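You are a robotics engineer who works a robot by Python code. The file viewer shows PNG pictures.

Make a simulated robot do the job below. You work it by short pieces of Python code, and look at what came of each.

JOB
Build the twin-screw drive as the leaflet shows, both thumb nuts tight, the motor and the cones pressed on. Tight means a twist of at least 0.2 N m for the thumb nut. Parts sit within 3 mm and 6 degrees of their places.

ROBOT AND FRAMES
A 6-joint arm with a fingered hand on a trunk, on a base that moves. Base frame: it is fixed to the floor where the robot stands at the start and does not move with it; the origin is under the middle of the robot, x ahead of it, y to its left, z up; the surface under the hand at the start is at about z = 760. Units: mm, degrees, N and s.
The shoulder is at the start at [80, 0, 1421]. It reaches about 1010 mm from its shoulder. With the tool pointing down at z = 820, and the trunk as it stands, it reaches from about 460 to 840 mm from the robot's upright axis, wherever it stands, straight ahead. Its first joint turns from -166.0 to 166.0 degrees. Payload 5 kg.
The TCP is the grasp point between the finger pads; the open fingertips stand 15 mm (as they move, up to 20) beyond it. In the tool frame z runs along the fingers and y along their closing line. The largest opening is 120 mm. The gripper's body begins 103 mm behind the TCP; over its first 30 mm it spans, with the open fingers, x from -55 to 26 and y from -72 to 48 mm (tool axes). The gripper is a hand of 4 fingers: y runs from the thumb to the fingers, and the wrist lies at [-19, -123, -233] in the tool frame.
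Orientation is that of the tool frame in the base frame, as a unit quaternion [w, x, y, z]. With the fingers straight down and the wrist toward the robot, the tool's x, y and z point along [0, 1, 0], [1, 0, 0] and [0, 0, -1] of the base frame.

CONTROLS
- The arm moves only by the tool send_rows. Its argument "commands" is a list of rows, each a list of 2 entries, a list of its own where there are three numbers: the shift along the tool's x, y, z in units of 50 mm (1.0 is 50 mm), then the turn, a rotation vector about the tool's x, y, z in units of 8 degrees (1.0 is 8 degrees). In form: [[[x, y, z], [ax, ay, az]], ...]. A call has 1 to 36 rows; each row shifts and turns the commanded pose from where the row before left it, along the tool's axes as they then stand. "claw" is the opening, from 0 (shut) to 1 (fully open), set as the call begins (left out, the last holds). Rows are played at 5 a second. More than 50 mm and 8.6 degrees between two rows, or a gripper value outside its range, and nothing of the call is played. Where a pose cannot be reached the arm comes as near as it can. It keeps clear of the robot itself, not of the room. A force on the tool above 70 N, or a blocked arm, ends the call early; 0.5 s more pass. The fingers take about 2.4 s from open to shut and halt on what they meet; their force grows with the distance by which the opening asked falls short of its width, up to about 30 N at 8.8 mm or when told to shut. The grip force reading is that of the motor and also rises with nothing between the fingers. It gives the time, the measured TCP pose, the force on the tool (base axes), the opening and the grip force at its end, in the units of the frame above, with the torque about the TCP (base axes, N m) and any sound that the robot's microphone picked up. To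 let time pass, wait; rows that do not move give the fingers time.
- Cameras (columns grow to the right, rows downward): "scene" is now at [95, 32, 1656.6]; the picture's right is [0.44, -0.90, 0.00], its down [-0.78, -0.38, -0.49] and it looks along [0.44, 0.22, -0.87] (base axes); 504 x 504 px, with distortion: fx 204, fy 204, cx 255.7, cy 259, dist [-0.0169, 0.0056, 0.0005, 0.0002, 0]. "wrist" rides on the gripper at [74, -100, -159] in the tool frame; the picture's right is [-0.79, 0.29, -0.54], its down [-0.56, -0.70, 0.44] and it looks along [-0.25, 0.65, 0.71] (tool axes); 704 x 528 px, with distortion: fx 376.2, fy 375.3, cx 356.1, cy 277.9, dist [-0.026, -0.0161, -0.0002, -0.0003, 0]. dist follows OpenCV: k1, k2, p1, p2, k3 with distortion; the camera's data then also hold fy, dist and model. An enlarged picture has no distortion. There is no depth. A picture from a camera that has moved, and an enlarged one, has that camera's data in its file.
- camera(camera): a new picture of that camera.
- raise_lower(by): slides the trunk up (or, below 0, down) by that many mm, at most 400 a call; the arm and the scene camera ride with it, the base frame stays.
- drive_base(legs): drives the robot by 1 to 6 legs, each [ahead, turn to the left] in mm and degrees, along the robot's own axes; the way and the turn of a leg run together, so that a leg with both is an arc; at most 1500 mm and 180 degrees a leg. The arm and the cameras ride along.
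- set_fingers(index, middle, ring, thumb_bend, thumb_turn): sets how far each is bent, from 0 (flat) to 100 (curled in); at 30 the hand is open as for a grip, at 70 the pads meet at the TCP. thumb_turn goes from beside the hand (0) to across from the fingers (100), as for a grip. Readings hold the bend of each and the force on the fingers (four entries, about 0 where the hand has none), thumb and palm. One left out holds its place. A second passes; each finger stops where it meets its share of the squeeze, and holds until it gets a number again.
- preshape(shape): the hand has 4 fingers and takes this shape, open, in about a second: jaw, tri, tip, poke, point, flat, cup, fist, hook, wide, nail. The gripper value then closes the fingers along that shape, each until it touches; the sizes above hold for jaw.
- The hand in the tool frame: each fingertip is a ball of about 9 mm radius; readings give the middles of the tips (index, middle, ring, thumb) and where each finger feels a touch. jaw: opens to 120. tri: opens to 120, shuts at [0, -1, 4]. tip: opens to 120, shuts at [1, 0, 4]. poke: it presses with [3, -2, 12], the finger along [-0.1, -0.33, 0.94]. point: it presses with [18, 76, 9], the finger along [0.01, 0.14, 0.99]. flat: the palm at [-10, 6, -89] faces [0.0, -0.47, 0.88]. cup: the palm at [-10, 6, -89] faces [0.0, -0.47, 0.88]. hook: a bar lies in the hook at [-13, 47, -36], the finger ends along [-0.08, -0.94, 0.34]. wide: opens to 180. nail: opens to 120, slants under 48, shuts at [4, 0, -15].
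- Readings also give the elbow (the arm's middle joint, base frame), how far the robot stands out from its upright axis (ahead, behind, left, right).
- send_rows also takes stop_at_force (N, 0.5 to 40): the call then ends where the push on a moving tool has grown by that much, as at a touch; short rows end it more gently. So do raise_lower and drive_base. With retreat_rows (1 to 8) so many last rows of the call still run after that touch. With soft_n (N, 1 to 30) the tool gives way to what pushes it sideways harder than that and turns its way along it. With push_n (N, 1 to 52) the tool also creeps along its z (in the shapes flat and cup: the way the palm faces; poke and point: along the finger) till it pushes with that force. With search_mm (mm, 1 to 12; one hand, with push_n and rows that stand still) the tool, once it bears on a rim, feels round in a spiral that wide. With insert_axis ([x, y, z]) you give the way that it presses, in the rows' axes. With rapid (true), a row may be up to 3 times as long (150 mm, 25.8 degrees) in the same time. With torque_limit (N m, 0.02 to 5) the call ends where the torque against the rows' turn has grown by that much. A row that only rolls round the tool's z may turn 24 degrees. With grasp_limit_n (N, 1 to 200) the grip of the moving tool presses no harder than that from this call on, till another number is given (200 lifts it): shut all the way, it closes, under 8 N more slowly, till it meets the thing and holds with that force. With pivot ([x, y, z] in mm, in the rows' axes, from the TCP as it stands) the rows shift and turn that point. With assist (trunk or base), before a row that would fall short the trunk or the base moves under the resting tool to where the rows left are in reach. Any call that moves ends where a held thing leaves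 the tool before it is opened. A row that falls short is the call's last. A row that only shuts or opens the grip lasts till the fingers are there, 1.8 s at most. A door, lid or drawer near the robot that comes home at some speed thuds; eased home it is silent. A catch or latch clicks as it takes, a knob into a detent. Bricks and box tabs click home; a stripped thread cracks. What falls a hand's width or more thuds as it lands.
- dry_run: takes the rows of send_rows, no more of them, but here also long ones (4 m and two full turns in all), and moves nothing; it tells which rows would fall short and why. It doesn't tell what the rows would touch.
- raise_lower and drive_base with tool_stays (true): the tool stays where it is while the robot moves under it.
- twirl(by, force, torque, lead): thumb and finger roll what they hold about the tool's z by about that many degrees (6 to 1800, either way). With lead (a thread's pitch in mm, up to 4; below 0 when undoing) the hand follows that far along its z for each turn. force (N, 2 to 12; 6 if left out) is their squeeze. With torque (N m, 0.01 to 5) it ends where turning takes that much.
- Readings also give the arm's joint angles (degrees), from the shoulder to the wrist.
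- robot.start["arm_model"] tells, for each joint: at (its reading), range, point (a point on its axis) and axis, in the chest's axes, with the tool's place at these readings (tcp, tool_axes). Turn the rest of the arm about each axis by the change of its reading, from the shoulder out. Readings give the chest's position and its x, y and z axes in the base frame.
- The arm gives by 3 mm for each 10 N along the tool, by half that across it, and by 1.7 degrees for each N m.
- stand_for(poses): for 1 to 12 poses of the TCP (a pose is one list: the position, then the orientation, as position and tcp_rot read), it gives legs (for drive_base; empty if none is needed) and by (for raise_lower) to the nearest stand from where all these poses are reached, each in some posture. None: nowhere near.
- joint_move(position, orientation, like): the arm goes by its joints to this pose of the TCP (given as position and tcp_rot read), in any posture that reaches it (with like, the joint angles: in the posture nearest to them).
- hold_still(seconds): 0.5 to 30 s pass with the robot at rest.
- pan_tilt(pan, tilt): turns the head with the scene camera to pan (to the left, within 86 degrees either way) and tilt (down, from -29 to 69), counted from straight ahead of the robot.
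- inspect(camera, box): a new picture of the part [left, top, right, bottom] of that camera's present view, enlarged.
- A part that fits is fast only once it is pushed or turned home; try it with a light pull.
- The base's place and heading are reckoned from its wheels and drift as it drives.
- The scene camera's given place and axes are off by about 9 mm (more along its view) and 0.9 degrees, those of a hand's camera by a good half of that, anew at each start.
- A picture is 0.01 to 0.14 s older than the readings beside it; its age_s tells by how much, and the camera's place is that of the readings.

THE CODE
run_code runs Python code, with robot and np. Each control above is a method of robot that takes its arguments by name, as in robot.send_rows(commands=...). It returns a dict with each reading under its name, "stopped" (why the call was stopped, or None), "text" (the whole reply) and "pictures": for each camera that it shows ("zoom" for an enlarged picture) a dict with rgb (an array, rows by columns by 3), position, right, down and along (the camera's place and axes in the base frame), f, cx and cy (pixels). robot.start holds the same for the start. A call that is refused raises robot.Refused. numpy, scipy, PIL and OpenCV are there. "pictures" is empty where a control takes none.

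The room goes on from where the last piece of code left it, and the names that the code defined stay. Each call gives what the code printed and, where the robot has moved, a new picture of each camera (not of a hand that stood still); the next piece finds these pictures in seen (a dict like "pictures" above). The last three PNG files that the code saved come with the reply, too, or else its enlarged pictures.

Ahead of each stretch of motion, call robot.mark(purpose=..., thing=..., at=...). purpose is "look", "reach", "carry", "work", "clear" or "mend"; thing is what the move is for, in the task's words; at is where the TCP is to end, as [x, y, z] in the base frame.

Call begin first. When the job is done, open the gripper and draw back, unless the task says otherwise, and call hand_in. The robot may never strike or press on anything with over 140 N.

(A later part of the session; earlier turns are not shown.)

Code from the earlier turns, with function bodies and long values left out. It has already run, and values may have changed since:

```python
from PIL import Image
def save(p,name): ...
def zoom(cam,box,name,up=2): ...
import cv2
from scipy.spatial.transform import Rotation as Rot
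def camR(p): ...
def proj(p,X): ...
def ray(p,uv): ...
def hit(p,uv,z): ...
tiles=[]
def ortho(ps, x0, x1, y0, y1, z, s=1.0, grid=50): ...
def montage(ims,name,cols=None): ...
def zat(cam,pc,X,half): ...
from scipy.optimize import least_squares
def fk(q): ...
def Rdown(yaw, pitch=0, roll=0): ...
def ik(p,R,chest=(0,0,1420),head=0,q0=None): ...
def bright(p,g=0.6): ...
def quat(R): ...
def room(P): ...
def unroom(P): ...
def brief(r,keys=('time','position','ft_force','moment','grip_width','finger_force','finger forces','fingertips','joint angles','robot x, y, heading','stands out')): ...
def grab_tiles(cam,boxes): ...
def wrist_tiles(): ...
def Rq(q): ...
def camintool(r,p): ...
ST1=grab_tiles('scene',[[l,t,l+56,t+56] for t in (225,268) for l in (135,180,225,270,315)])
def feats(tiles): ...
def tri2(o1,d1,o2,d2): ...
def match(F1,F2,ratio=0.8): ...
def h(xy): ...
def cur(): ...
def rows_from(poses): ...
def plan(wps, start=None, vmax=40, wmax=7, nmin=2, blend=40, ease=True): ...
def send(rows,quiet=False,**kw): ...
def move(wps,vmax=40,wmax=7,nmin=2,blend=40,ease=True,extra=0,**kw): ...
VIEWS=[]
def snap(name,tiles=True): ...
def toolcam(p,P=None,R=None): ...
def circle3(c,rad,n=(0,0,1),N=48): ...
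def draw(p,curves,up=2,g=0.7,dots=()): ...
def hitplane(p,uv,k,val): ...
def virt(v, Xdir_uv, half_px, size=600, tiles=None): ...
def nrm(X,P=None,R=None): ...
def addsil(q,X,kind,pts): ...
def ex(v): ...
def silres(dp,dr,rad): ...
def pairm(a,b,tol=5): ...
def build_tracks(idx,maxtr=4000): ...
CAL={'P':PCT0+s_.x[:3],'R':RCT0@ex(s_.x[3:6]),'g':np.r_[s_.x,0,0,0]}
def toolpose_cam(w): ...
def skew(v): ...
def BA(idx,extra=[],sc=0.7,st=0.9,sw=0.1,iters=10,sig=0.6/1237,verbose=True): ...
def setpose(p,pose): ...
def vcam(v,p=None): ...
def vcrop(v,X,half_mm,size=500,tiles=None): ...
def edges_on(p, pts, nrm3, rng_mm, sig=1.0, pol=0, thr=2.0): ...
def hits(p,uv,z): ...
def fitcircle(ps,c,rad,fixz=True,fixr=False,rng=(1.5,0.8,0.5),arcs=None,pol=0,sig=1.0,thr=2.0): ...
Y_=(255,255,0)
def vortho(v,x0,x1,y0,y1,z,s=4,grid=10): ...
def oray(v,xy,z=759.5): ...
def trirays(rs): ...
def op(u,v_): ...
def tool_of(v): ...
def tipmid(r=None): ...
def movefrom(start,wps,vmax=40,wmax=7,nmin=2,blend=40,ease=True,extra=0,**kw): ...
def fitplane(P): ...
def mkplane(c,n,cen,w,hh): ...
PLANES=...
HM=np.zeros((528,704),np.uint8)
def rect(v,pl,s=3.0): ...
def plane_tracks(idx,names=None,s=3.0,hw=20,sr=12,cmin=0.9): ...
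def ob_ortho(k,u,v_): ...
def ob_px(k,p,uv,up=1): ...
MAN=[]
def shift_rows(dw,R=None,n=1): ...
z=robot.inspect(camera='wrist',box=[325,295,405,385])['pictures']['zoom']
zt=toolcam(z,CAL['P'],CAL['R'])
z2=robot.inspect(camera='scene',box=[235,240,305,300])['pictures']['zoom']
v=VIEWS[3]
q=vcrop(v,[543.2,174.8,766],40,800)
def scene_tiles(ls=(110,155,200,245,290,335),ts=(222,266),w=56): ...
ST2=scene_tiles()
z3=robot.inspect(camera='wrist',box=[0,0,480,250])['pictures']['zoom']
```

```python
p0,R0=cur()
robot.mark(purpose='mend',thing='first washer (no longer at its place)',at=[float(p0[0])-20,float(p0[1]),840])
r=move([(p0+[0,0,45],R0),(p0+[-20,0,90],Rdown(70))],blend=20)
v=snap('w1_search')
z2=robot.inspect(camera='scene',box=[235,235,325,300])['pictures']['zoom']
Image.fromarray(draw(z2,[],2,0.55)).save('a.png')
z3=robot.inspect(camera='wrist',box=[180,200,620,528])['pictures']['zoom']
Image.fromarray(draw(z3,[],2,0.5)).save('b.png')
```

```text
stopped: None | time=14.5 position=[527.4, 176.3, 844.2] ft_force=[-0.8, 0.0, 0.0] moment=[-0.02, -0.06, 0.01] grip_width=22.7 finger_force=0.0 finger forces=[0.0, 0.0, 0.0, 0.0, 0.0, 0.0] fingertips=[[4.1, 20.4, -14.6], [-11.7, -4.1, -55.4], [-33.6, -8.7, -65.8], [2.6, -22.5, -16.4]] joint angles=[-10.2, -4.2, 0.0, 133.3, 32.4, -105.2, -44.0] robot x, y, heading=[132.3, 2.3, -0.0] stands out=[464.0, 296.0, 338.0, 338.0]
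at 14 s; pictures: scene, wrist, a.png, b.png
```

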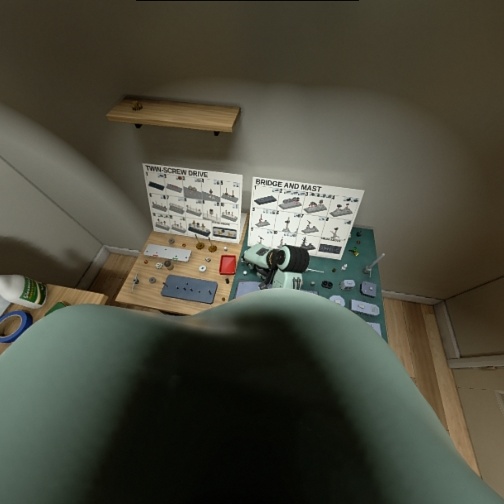

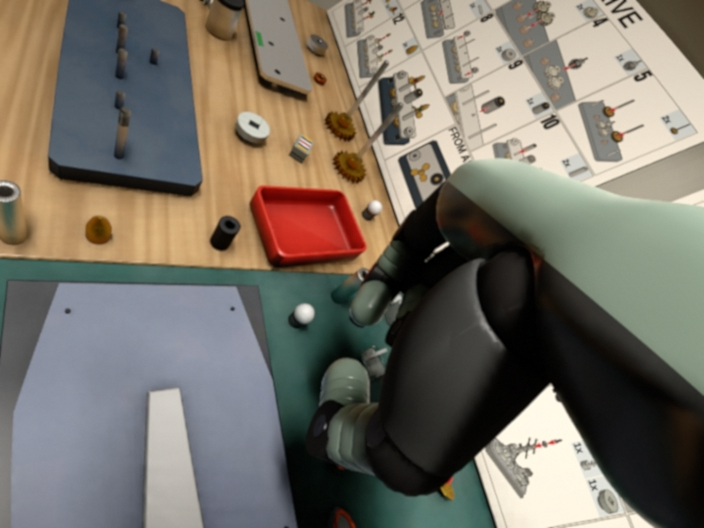

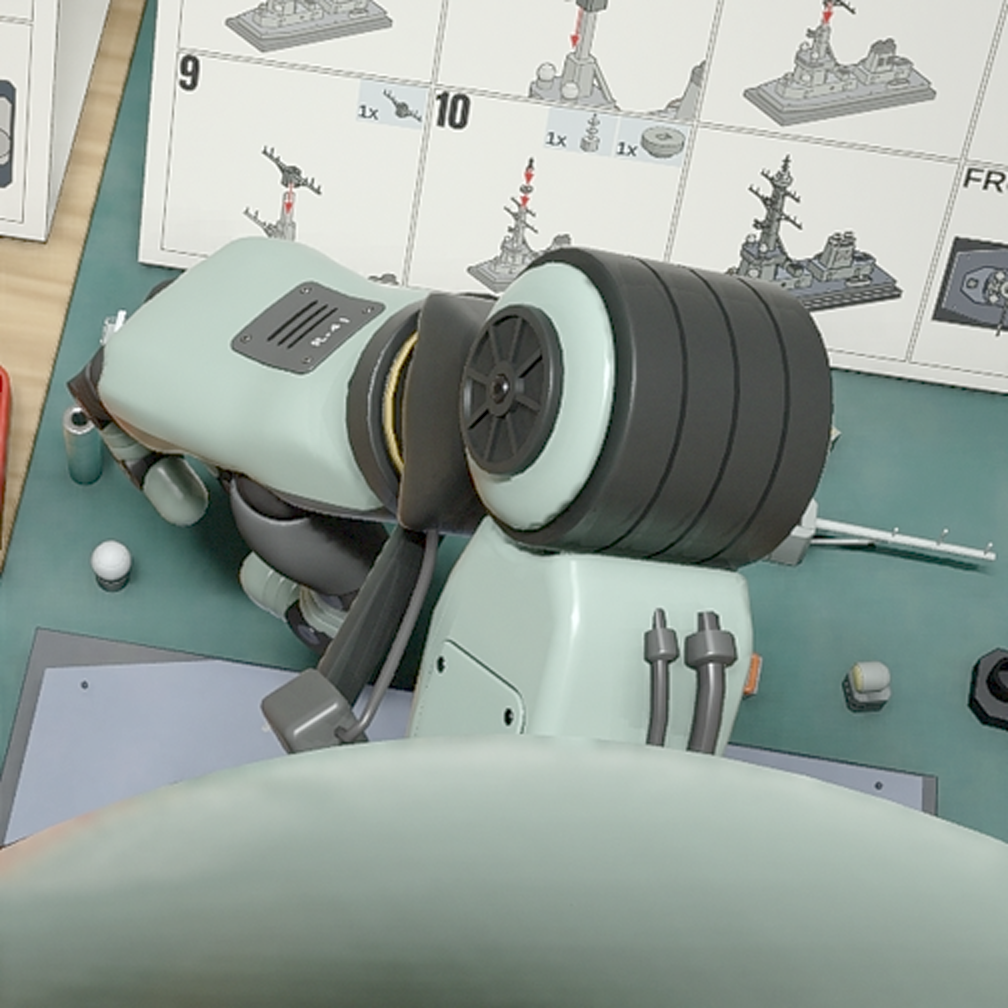

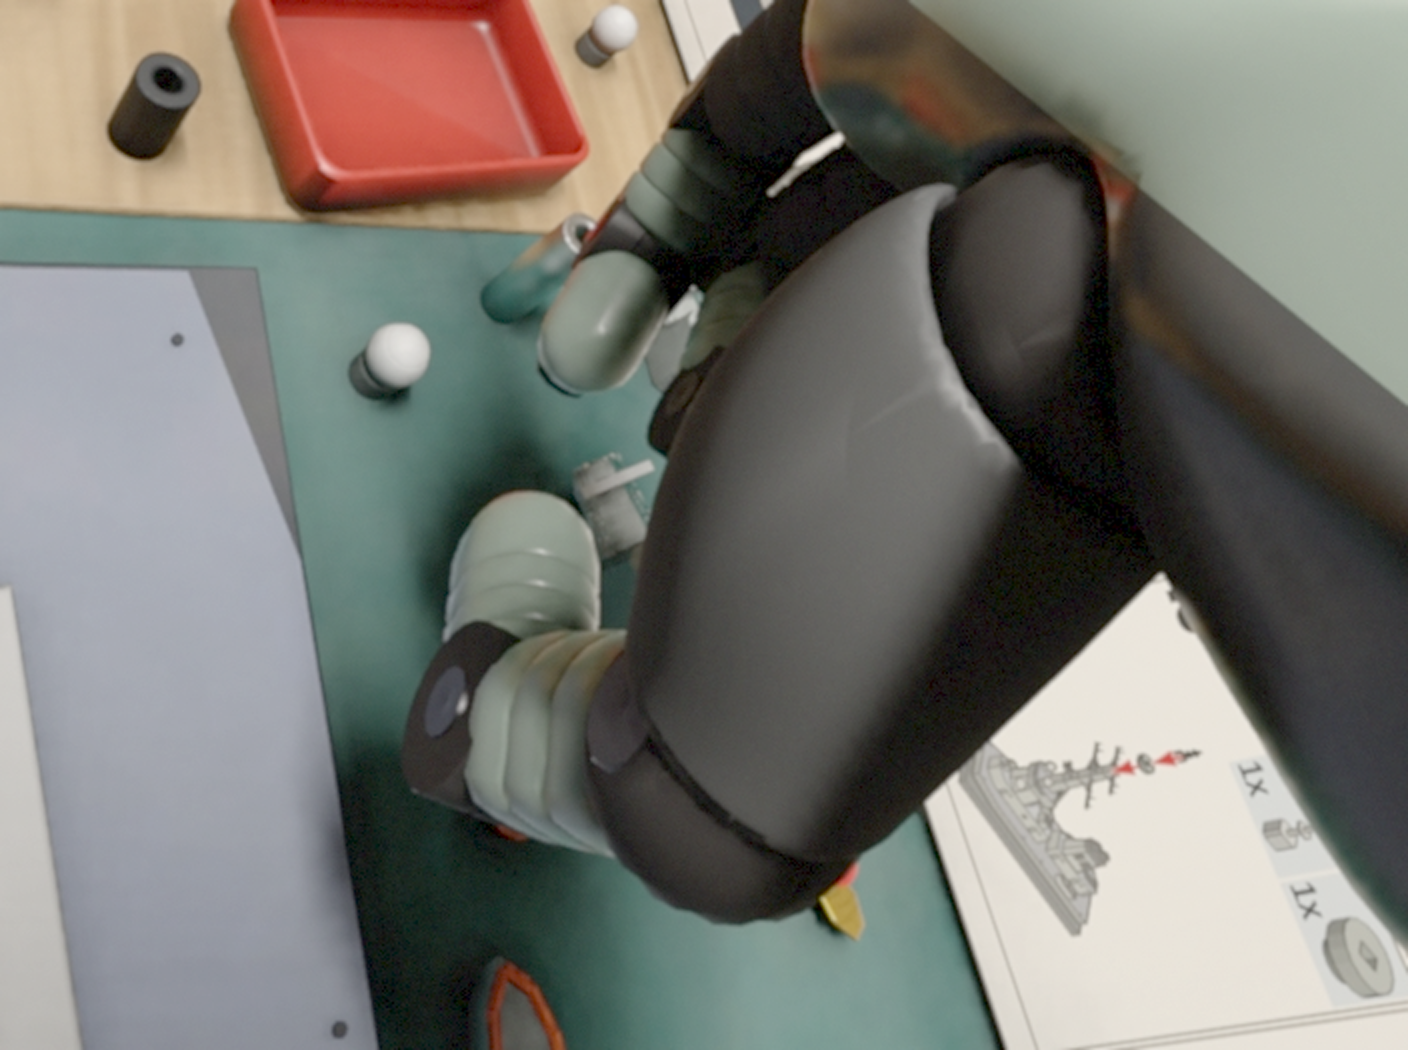

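```python
def init_pose(v):
    pt,Rt=toolpose_cam(v['w']); pt=pt+Rt@CAL['g'][8:11]; pt=0.6*pt+0.4*np.array(v['r']['position']); v['pose']=(pt+Rt@CAL['P'],Rt@CAL['R'])
init_pose(v)
PT=plane_tracks([0,1,2,3,4],cmin=0.8,sr=14); BA([0,1,2,3,4],PT+MAN)
z4=robot.inspect(camera='wrist',box=[310,440,370,490])['pictures']['zoom']
print(hit(vcam(v,z3),np.array([512,838])/2,766.5))
Image.fromarray(draw(z4,[],1.5,0.5)).save('a.png')
```

```text
leaf1 93; leaf2 52; wood 47; green 14; tracks 1909 good 1699 median err px 0.09949615846495183
g [-6.52  3.2   0.31 -0.11  0.03  0.11  8.85 10.34 -0.3   0.88 -1.76]
sd [0.58 0.49 0.85 0.13 0.11 0.14 0.29 0.25 0.43 0.44 0.48]
v1 1171 [-0.26  0.49 -0.24 -0.61 -0.61 -0.01 -0.06  0.06 -0.02]
v2 1272 [-0.05  0.75 -0.31 -0.76 -0.39 -0.23 -0.04 -0.05 -0.02]
w1_above 812 [ 0.05  0.05  0.95  0.84 -0.47 -0.27  0.06  0.03  0.07]
w1_low 277 [ 0.28  0.2  -0.25 -0.69 -0.89 -0.47 -0.01  0.01  0.03]
w1_search 470 [ 1.07 -0.15  0.24 -0.58  0.16  0.34  0.07 -0.01 -0.07]
[571.65 130.03 766.5 ]
at 14 s; pictures: a.png
```

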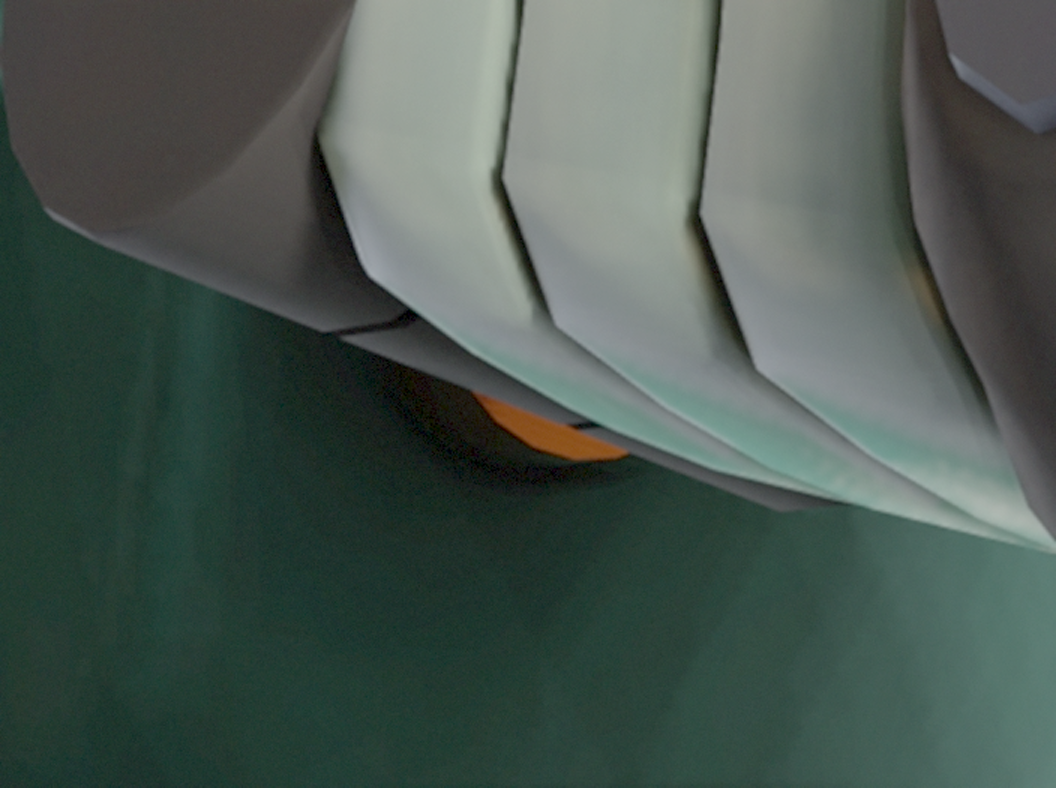

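```python
E=hits(vcam(v,z4),np.array([(475,395),(500,423),(535,450),(570,461),(605,460),(628,455)])/1.5,766.5)
s_=least_squares(lambda c:np.linalg.norm(E[:,:2]-c,axis=1)-7.9,[575,137]); print(s_.x,s_.fun); WA1=s_.x
def rect_generic(tiles,pose,pl,s=3.0):
    global HM
    sv=HM; HM=np.zeros_like(HM)
    out=rect({'tiles':tiles,'pose':pose},pl,s); HM=sv; return out
def register(tiles,pose0,refs,names=None,s=3.0,hw=22,sr=36,cmin=0.75,blur=1.0,wrist=False,verbose=True,prior=(10,1)):
    # PnP of a view against plane patches of reference views
    Pw=[];xy=[]
    for nm in names or PLANES:
        pl=PLANES[nm]; A=rect({'tiles':tiles,'pose':pose0},pl,s) if wrist else rect_generic(tiles,pose0,pl,s)
        if A is None: continue
        EA=cv2.erode(A[1].astype(np.uint8),np.ones((2*hw+7,2*hw+7),np.uint8),borderValue=0); EA[:hw+sr+1]=0;EA[-hw-sr-1:]=0;EA[:,:hw+sr+1]=0;EA[:,-hw-sr-1:]=0
        for i in refs:
            B=rect(VIEWS[i],pl,s)
            if B is None: continue
            Bi=cv2.GaussianBlur(B[0],(0,0),blur); EB=cv2.erode(B[1].astype(np.uint8),np.ones((2*hw+7,2*hw+7),np.uint8),borderValue=0)
            pts=cv2.goodFeaturesToTrack(Bi,80,0.003,25,mask=EA&EB,blockSize=21)
            if pts is None: continue
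            for u,w in pts[:,0].astype(int):
                cc=cv2.matchTemplate(A[0][w-hw-sr:w+hw+sr+1,u-hw-sr:u+hw+sr+1],Bi[w-hw:w+hw+1,u-hw:u+hw+1],cv2.TM_CCOEFF_NORMED); _,mx,_,(a,b)=cv2.minMaxLoc(cc)
                if mx<cmin or not(0<a<2*sr and 0<b<2*sr): continue
                gx=(cc[b,a+1]-cc[b,a-1])/2; gy=(cc[b+1,a]-cc[b-1,a])/2; hxy=(cc[b+1,a+1]+cc[b-1,a-1]-cc[b+1,a-1]-cc[b-1,a+1])/4
                Hh=np.array([[cc[b,a+1]+cc[b,a-1]-2*mx,hxy],[hxy,cc[b+1,a]+cc[b-1,a]-2*mx]])
                if np.linalg.eigvalsh(Hh)[1]>-0.003: continue
                o=-np.linalg.solve(Hh,[gx,gy])
                if abs(o).max()>1: continue
                Pw.append(pl['o']+u/s*pl['a']+w/s*pl['b']); c=(pl['o']+(u+a-sr+o[0])/s*pl['a']+(w+b-sr+o[1])/s*pl['b']-pose0[0])@pose0[1]; xy.append(c[:2]/c[2])
    Pw=np.array(Pw);xy=np.array(xy)
    def f(v):
        c=(Pw-pose0[0]-v[:3])@(pose0[1]@ex(v[3:])); return np.r_[((c[:,:2]/c[:,2:]-xy)*c[:,2:]).ravel(),0.15*v[:3]/prior[0],0.15*v[3:]/prior[1]]
    x=np.zeros(6)
    for fs in (3,1,0.25): s_=least_squares(f,x,loss='cauchy',f_scale=fs); x=s_.x
    if verbose: print('reg n',len(Pw),'inl',(np.linalg.norm(s_.fun[:-6].reshape(-1,2),axis=1)<0.5).sum(),'med',np.median(abs(s_.fun)).round(2),x)
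    return pose0[0]+x[:3],pose0[1]@ex(x[3:])
def refit_planes():
    X=CAL['X'][CAL['good']]; Xr=np.array([room(x) for x in X])
    a=fitplane(X[(Xr[:,0]>715)&(Xr[:,1]>150)&(Xr[:,2]>770)]); b=fitplane(X[(Xr[:,0]>715)&(Xr[:,1]<110)&(Xr[:,2]>775)])
    m=(X[:,2]<764)&(Xr[:,1]>125); zt=np.median(X[m,2]); m2=(X[:,2]<764)&(Xr[:,1]<105); zg=np.median(X[m2,2]); print('table z',zt,m.sum(),zg,m2.sum())
    PLANES.update({'leaf1':mkplane(a[0],a[1],unroom([785,345,885]),430,290),'leaf2':mkplane(b[0],b[1],unroom([785,-110,885]),430,290),
        'wood':mkplane(np.array([0,0,zt]),[0,0,1],[430,480,zt],500,460),'green':mkplane(np.array([0,0,zt]),[0,0,1],[740,0,zt],600,500)})
refit_planes()
SV=[]
ST3=scene_tiles(ls=(110,155,200,245,290,335),ts=(178,222,266))
for nm,T in (('s0',tiles),('s1',ST1),('s2',ST2),('s3',ST3)):
    p0=(T[0]['position'],camR(T[0])); ps=register(T,p0,[1,2,4]); ps=register(T,ps,[1,2,4],sr=10)
    print(nm,ps[0]-p0[0],np.degrees(Rot.from_matrix(p0[1].T@ps[1]).as_rotvec()))
    SV.append({'name':nm,'tiles':T,'pose':ps,'w':T[0]})
```

```text
[573.35 137.89] [-0.03 -0.03  0.07  0.05 -0.03 -0.03]
table z 760.8605353400602 47 761.57946758657 7
reg n 112 inl 69 med 0.18 [-11.93 -25.5    7.1    0.87  -0.67  -0.1 ]
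reg n 101 inl 73 med 0.14 [-1.4   0.08 -0.3   0.06  0.04 -0.  ]
s0 [-13.34 -25.41   6.8 ] [ 0.93 -0.63 -0.11]
reg n 126 inl 87 med 0.17 [ -7.88 -21.58   9.27   0.57  -0.6   -0.01]
reg n 112 inl 87 med 0.22 [ 4.26  0.64 -0.29 -0.17 -0.1  -0.04]
s1 [ -3.62 -20.94   8.98] [ 0.4  -0.7  -0.05]
reg n 144 inl 86 med 0.21 [  2.56 -21.95  10.81   0.09  -0.98  -0.08]
reg n 132 inl 104 med 0.15 [-3.54 -1.38 -2.84  0.29  0.02 -0.03]
s2 [ -0.98 -23.34   7.97] [ 0.39 -0.95 -0.11]
reg n 203 inl 137 med 0.22 [ -4.66 -18.31  10.36   0.37  -0.57  -0.12]
reg n 186 inl 141 med 0.19 [-0.01 -0.09 -0.07  0.   -0.   -0.  ]
s3 [ -4.67 -18.4   10.29] [ 0.38 -0.58 -0.12]
at 14 s; pictures: 178_zoom.png, 179_zoom.png, 180_zoom.png
```

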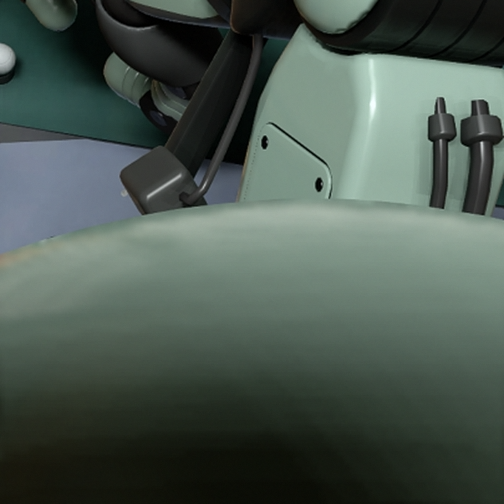

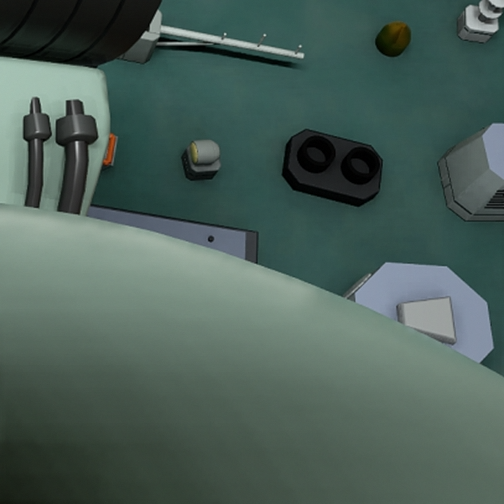

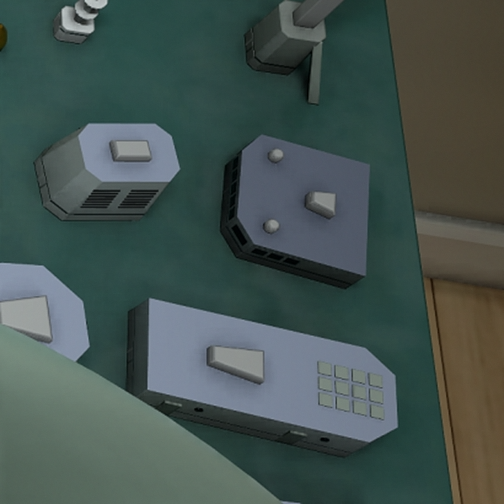

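```python
def sortho(v,x0,x1,y0,y1,z,s=4,grid=20,g=0.6):
    return (255*(ortho([vcam(v,t) for t in v['tiles']],x0,x1,y0,y1,z,s,grid)/255.)**g).astype(np.uint8)
ims=[sortho(x,520,700,40,220,761) for x in (SV[0],SV[1],VIEWS[3],VIEWS[4])]
montage(ims,'a.png',2)
for x in (SV[0],SV[1],VIEWS[3],VIEWS[4]): print(x['pose'][0])
```

```text
[  81.66    6.59 1663.4 ]
[ 220.78   12.46 1665.58]
[479.53  79.2  924.6 ]
[ 429.26  108.66 1002.64]
at 14 s; pictures: a.png
```

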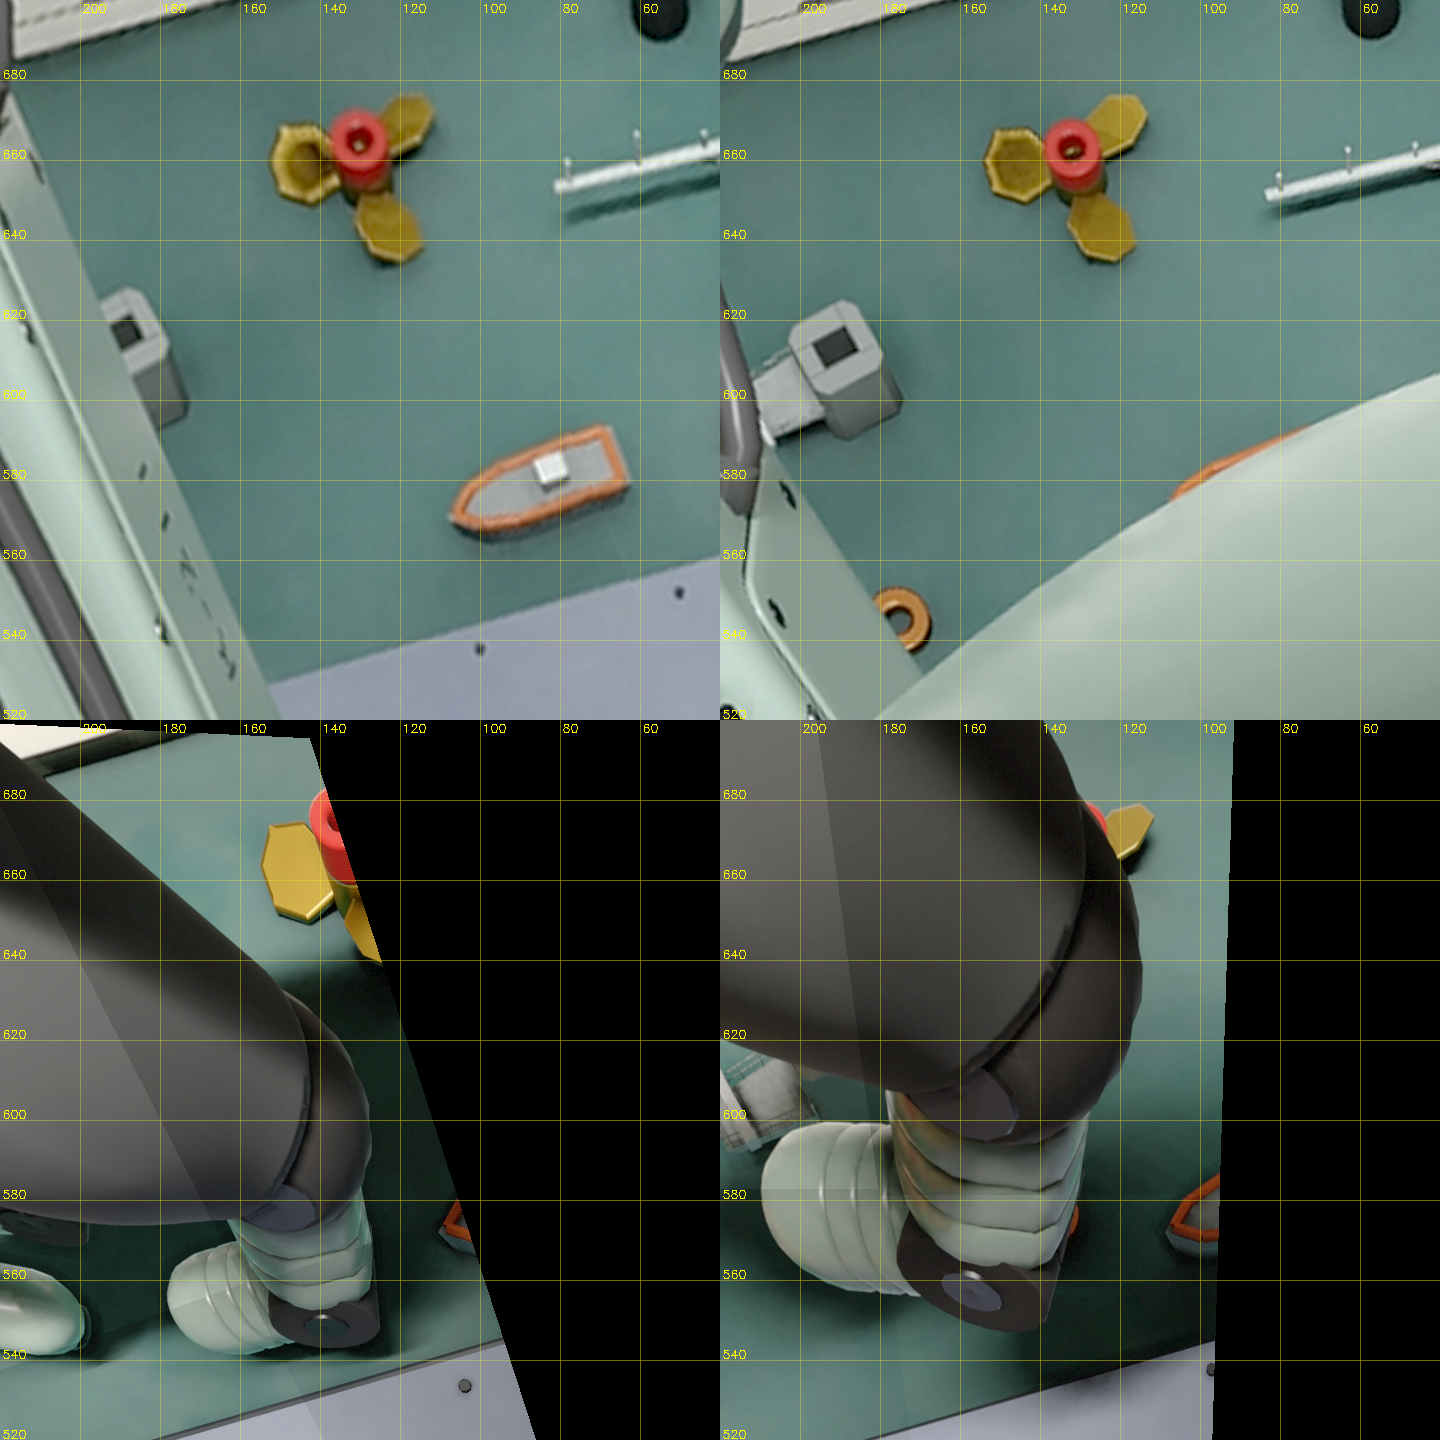

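```python
Image.fromarray(sortho(SV[2],240,680,200,720,761,3,20,0.7)).save('a.png')
Image.fromarray(sortho(SV[0],400,1000,-340,200,761,2.5,20,0.7)).save('b.png')
Image.fromarray(sortho(VIEWS[4],240,680,200,720,761,3,20,0.7)).save('c.png')
print(SV[2]['pose'][0])
```

```text
[ 222.82   10.06 1544.97]
at 14 s; pictures: a.png, b.png, c.png
```

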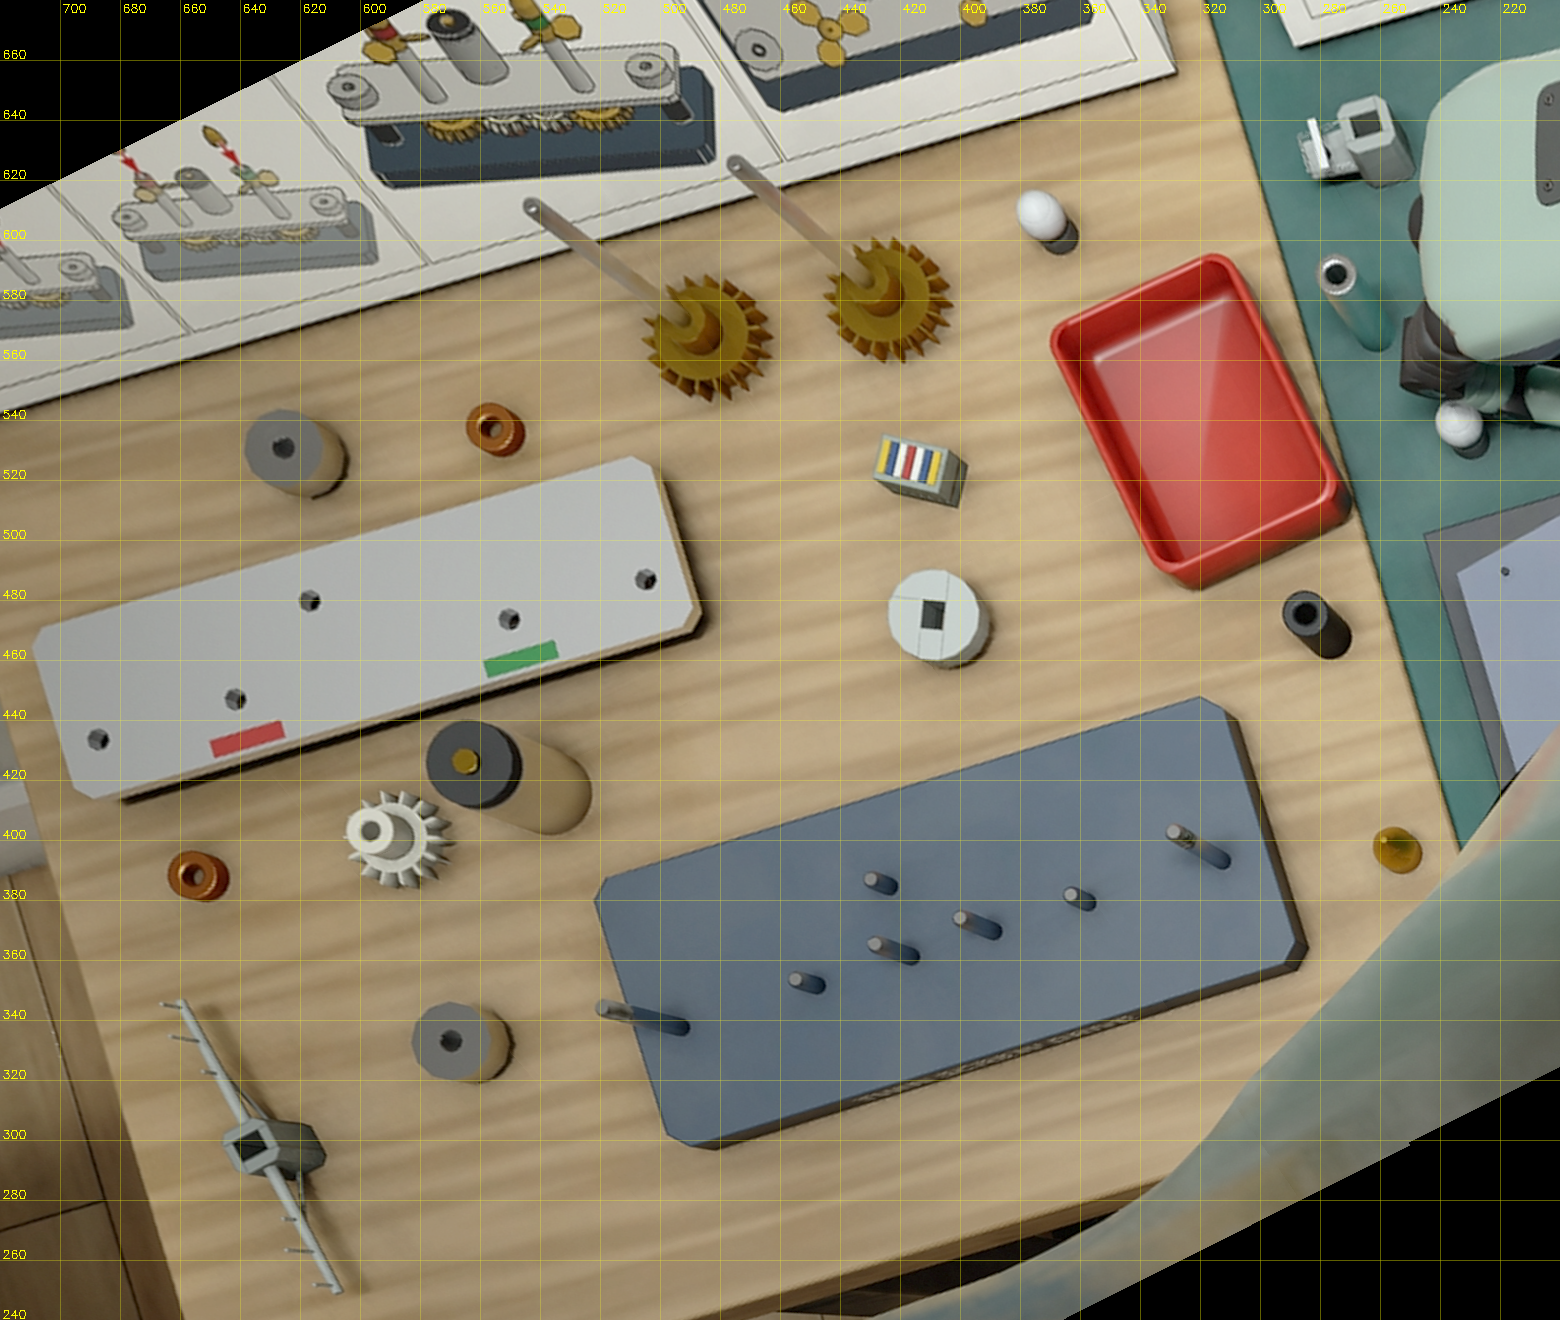

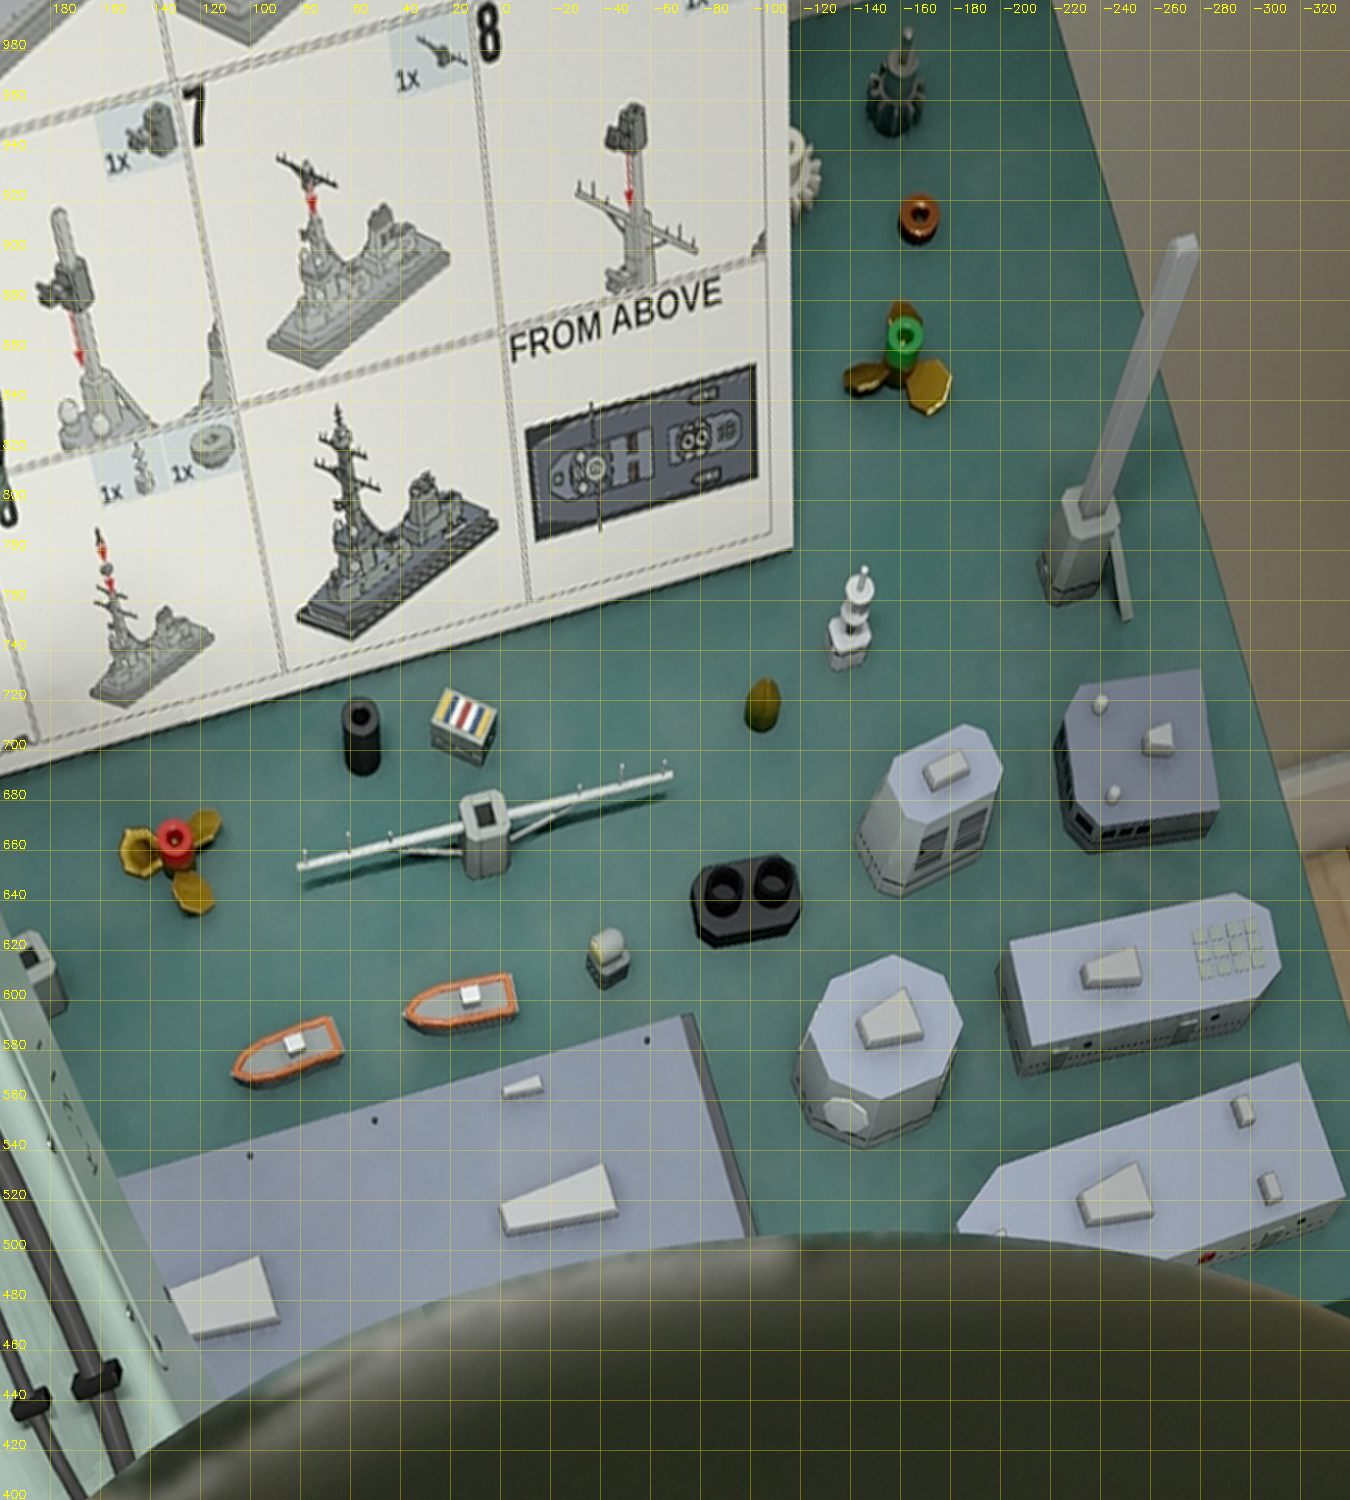

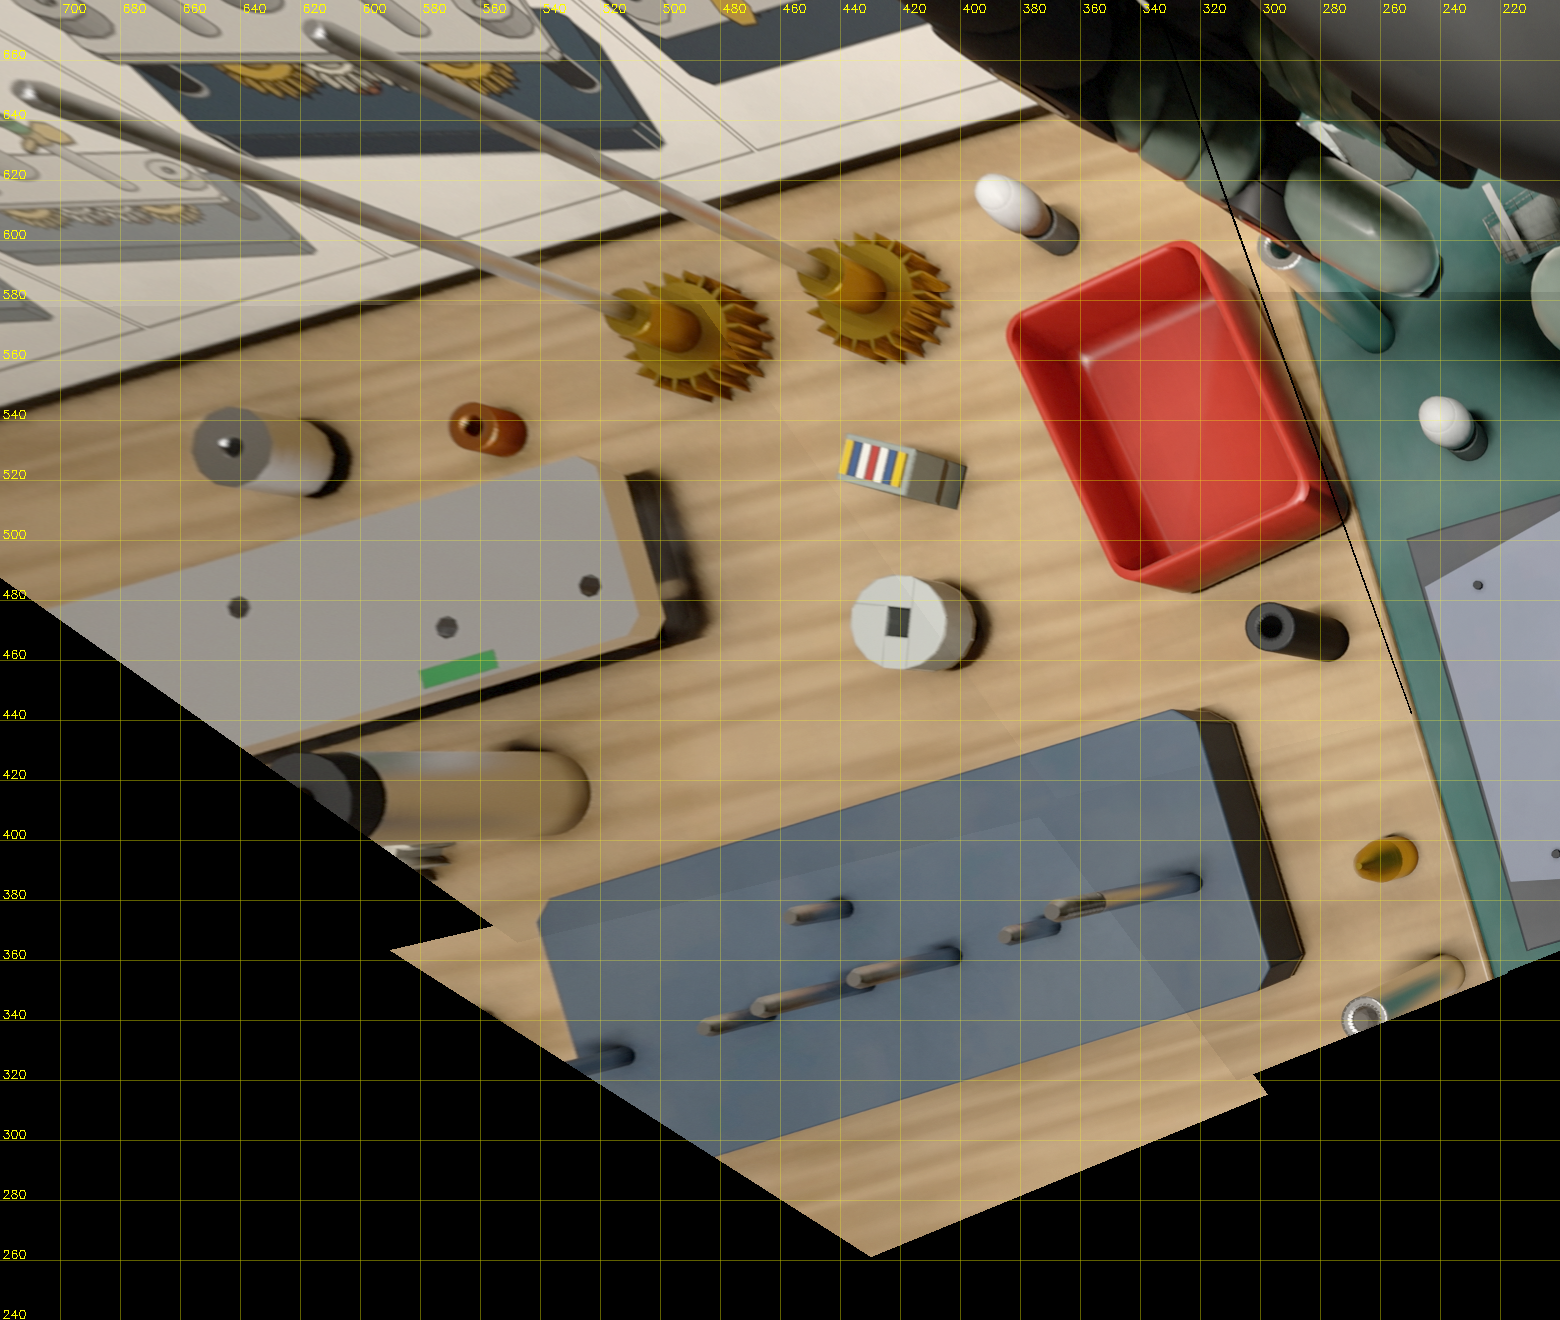

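```python
def op3(u,v_): return (680-v_/3,720-u/3)
TP={}
for nm,a,b in [('postR top',(1177,832),(1055,912)),('postR base',(1220,859),(1191,882)),('pinR',(1072,894),(1006,936)),('idlR',(961,918),(855,978)),('idlL',(876,943),(760,1009)),('pinL',(796,979),(706,1028)),('pinion pin',(872,879),(796,917)),('postL base',(679,1027),(624,1056)),
 ('plate BR',(1200,697),(1172,710)),('plate BL',(606,879),(550,899)),('plate FR',(1285,957),(1259,990)),('tp postR',(645,579),(589,586)),('tp shaftR',(509,619),(447,627)),('tp motor',(310,600),(239,607)),('nut1',(283,447),(231,446)),('w2',(491,428),(472,427)),('shaftA',(531,205),(25,92)),('shaftB',(735,163),(317,35)),
 ('spacer1',(1305,612),(1270,626)),('cone1',(1384,840),(1360,866)),('radar',(933,614),(898,622)),('tray',(1053,340),(1008,328)),('flag',(908,462),(874,461)),('motor',(465,761),(300,795))]:
    P,e=trirays([oray(SV[2],op3(*a),761),oray(VIEWS[4],op3(*b),761)]); TP[nm]=P; print(nm,P,e)
def deproj(v,xy,z,z0=761):
    o=v['pose'][0]; return o[:2]+(np.array(xy)-o[:2])*(o[2]-z)/(o[2]-z0)
```

```text
postR top [389.09 303.47 821.14] [0.25, 0.25]
postR base [389.46 305.86 780.32] [0.0, 0.0]
pinR [375.81 348.72 792.31] [0.19, 0.19]
idlR [366.45 379.66 801.72] [0.35, 0.35]
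idlL [358.18 406.18 801.86] [0.05, 0.05]
pinL [348.73 437.64 791.15] [0.11, 0.11]
pinion pin [380.91 414.02 789.48] [0.14, 0.14]
postL base [335.2  483.05 778.3 ] [0.08, 0.08]
plate BR [442.35 312.74 779.24] [0.09, 0.09]
plate BL [383.62 507.35 777.51] [0.08, 0.08]
plate FR [357.08 283.83 782.16] [0.28, 0.28]
tp postR [480.9  493.94 778.4 ] [0.22, 0.22]
tp shaftR [468.15 538.61 777.96] [0.08, 0.08]
tp motor [474.42 603.73 777.68] [0.1, 0.1]
nut1 [526.21 616.11 773.16] [0.01, 0.01]
w2 [535.23 552.63 766.33] [0.04, 0.04]
shaftA [565.1  479.76 854.02] [0.4, 0.4]
shaftB [577.14 419.92 854.01] [0.69, 0.69]
spacer1 [466.71 275.09 788.94] [0.26, 0.26]
cone1 [394.88 251.46 784.07] [0.13, 0.13]
radar [470.17 401.16 776.23] [0.25, 0.25]
tray [557.42 358.93 782.95] [0.36, 0.36]
flag [520.63 410.05 775.04] [0.06, 0.06]
motor [416.83 537.96 799.53] [0.5, 0.5]
at 14 s; pictures: none, as the robot has not moved
```

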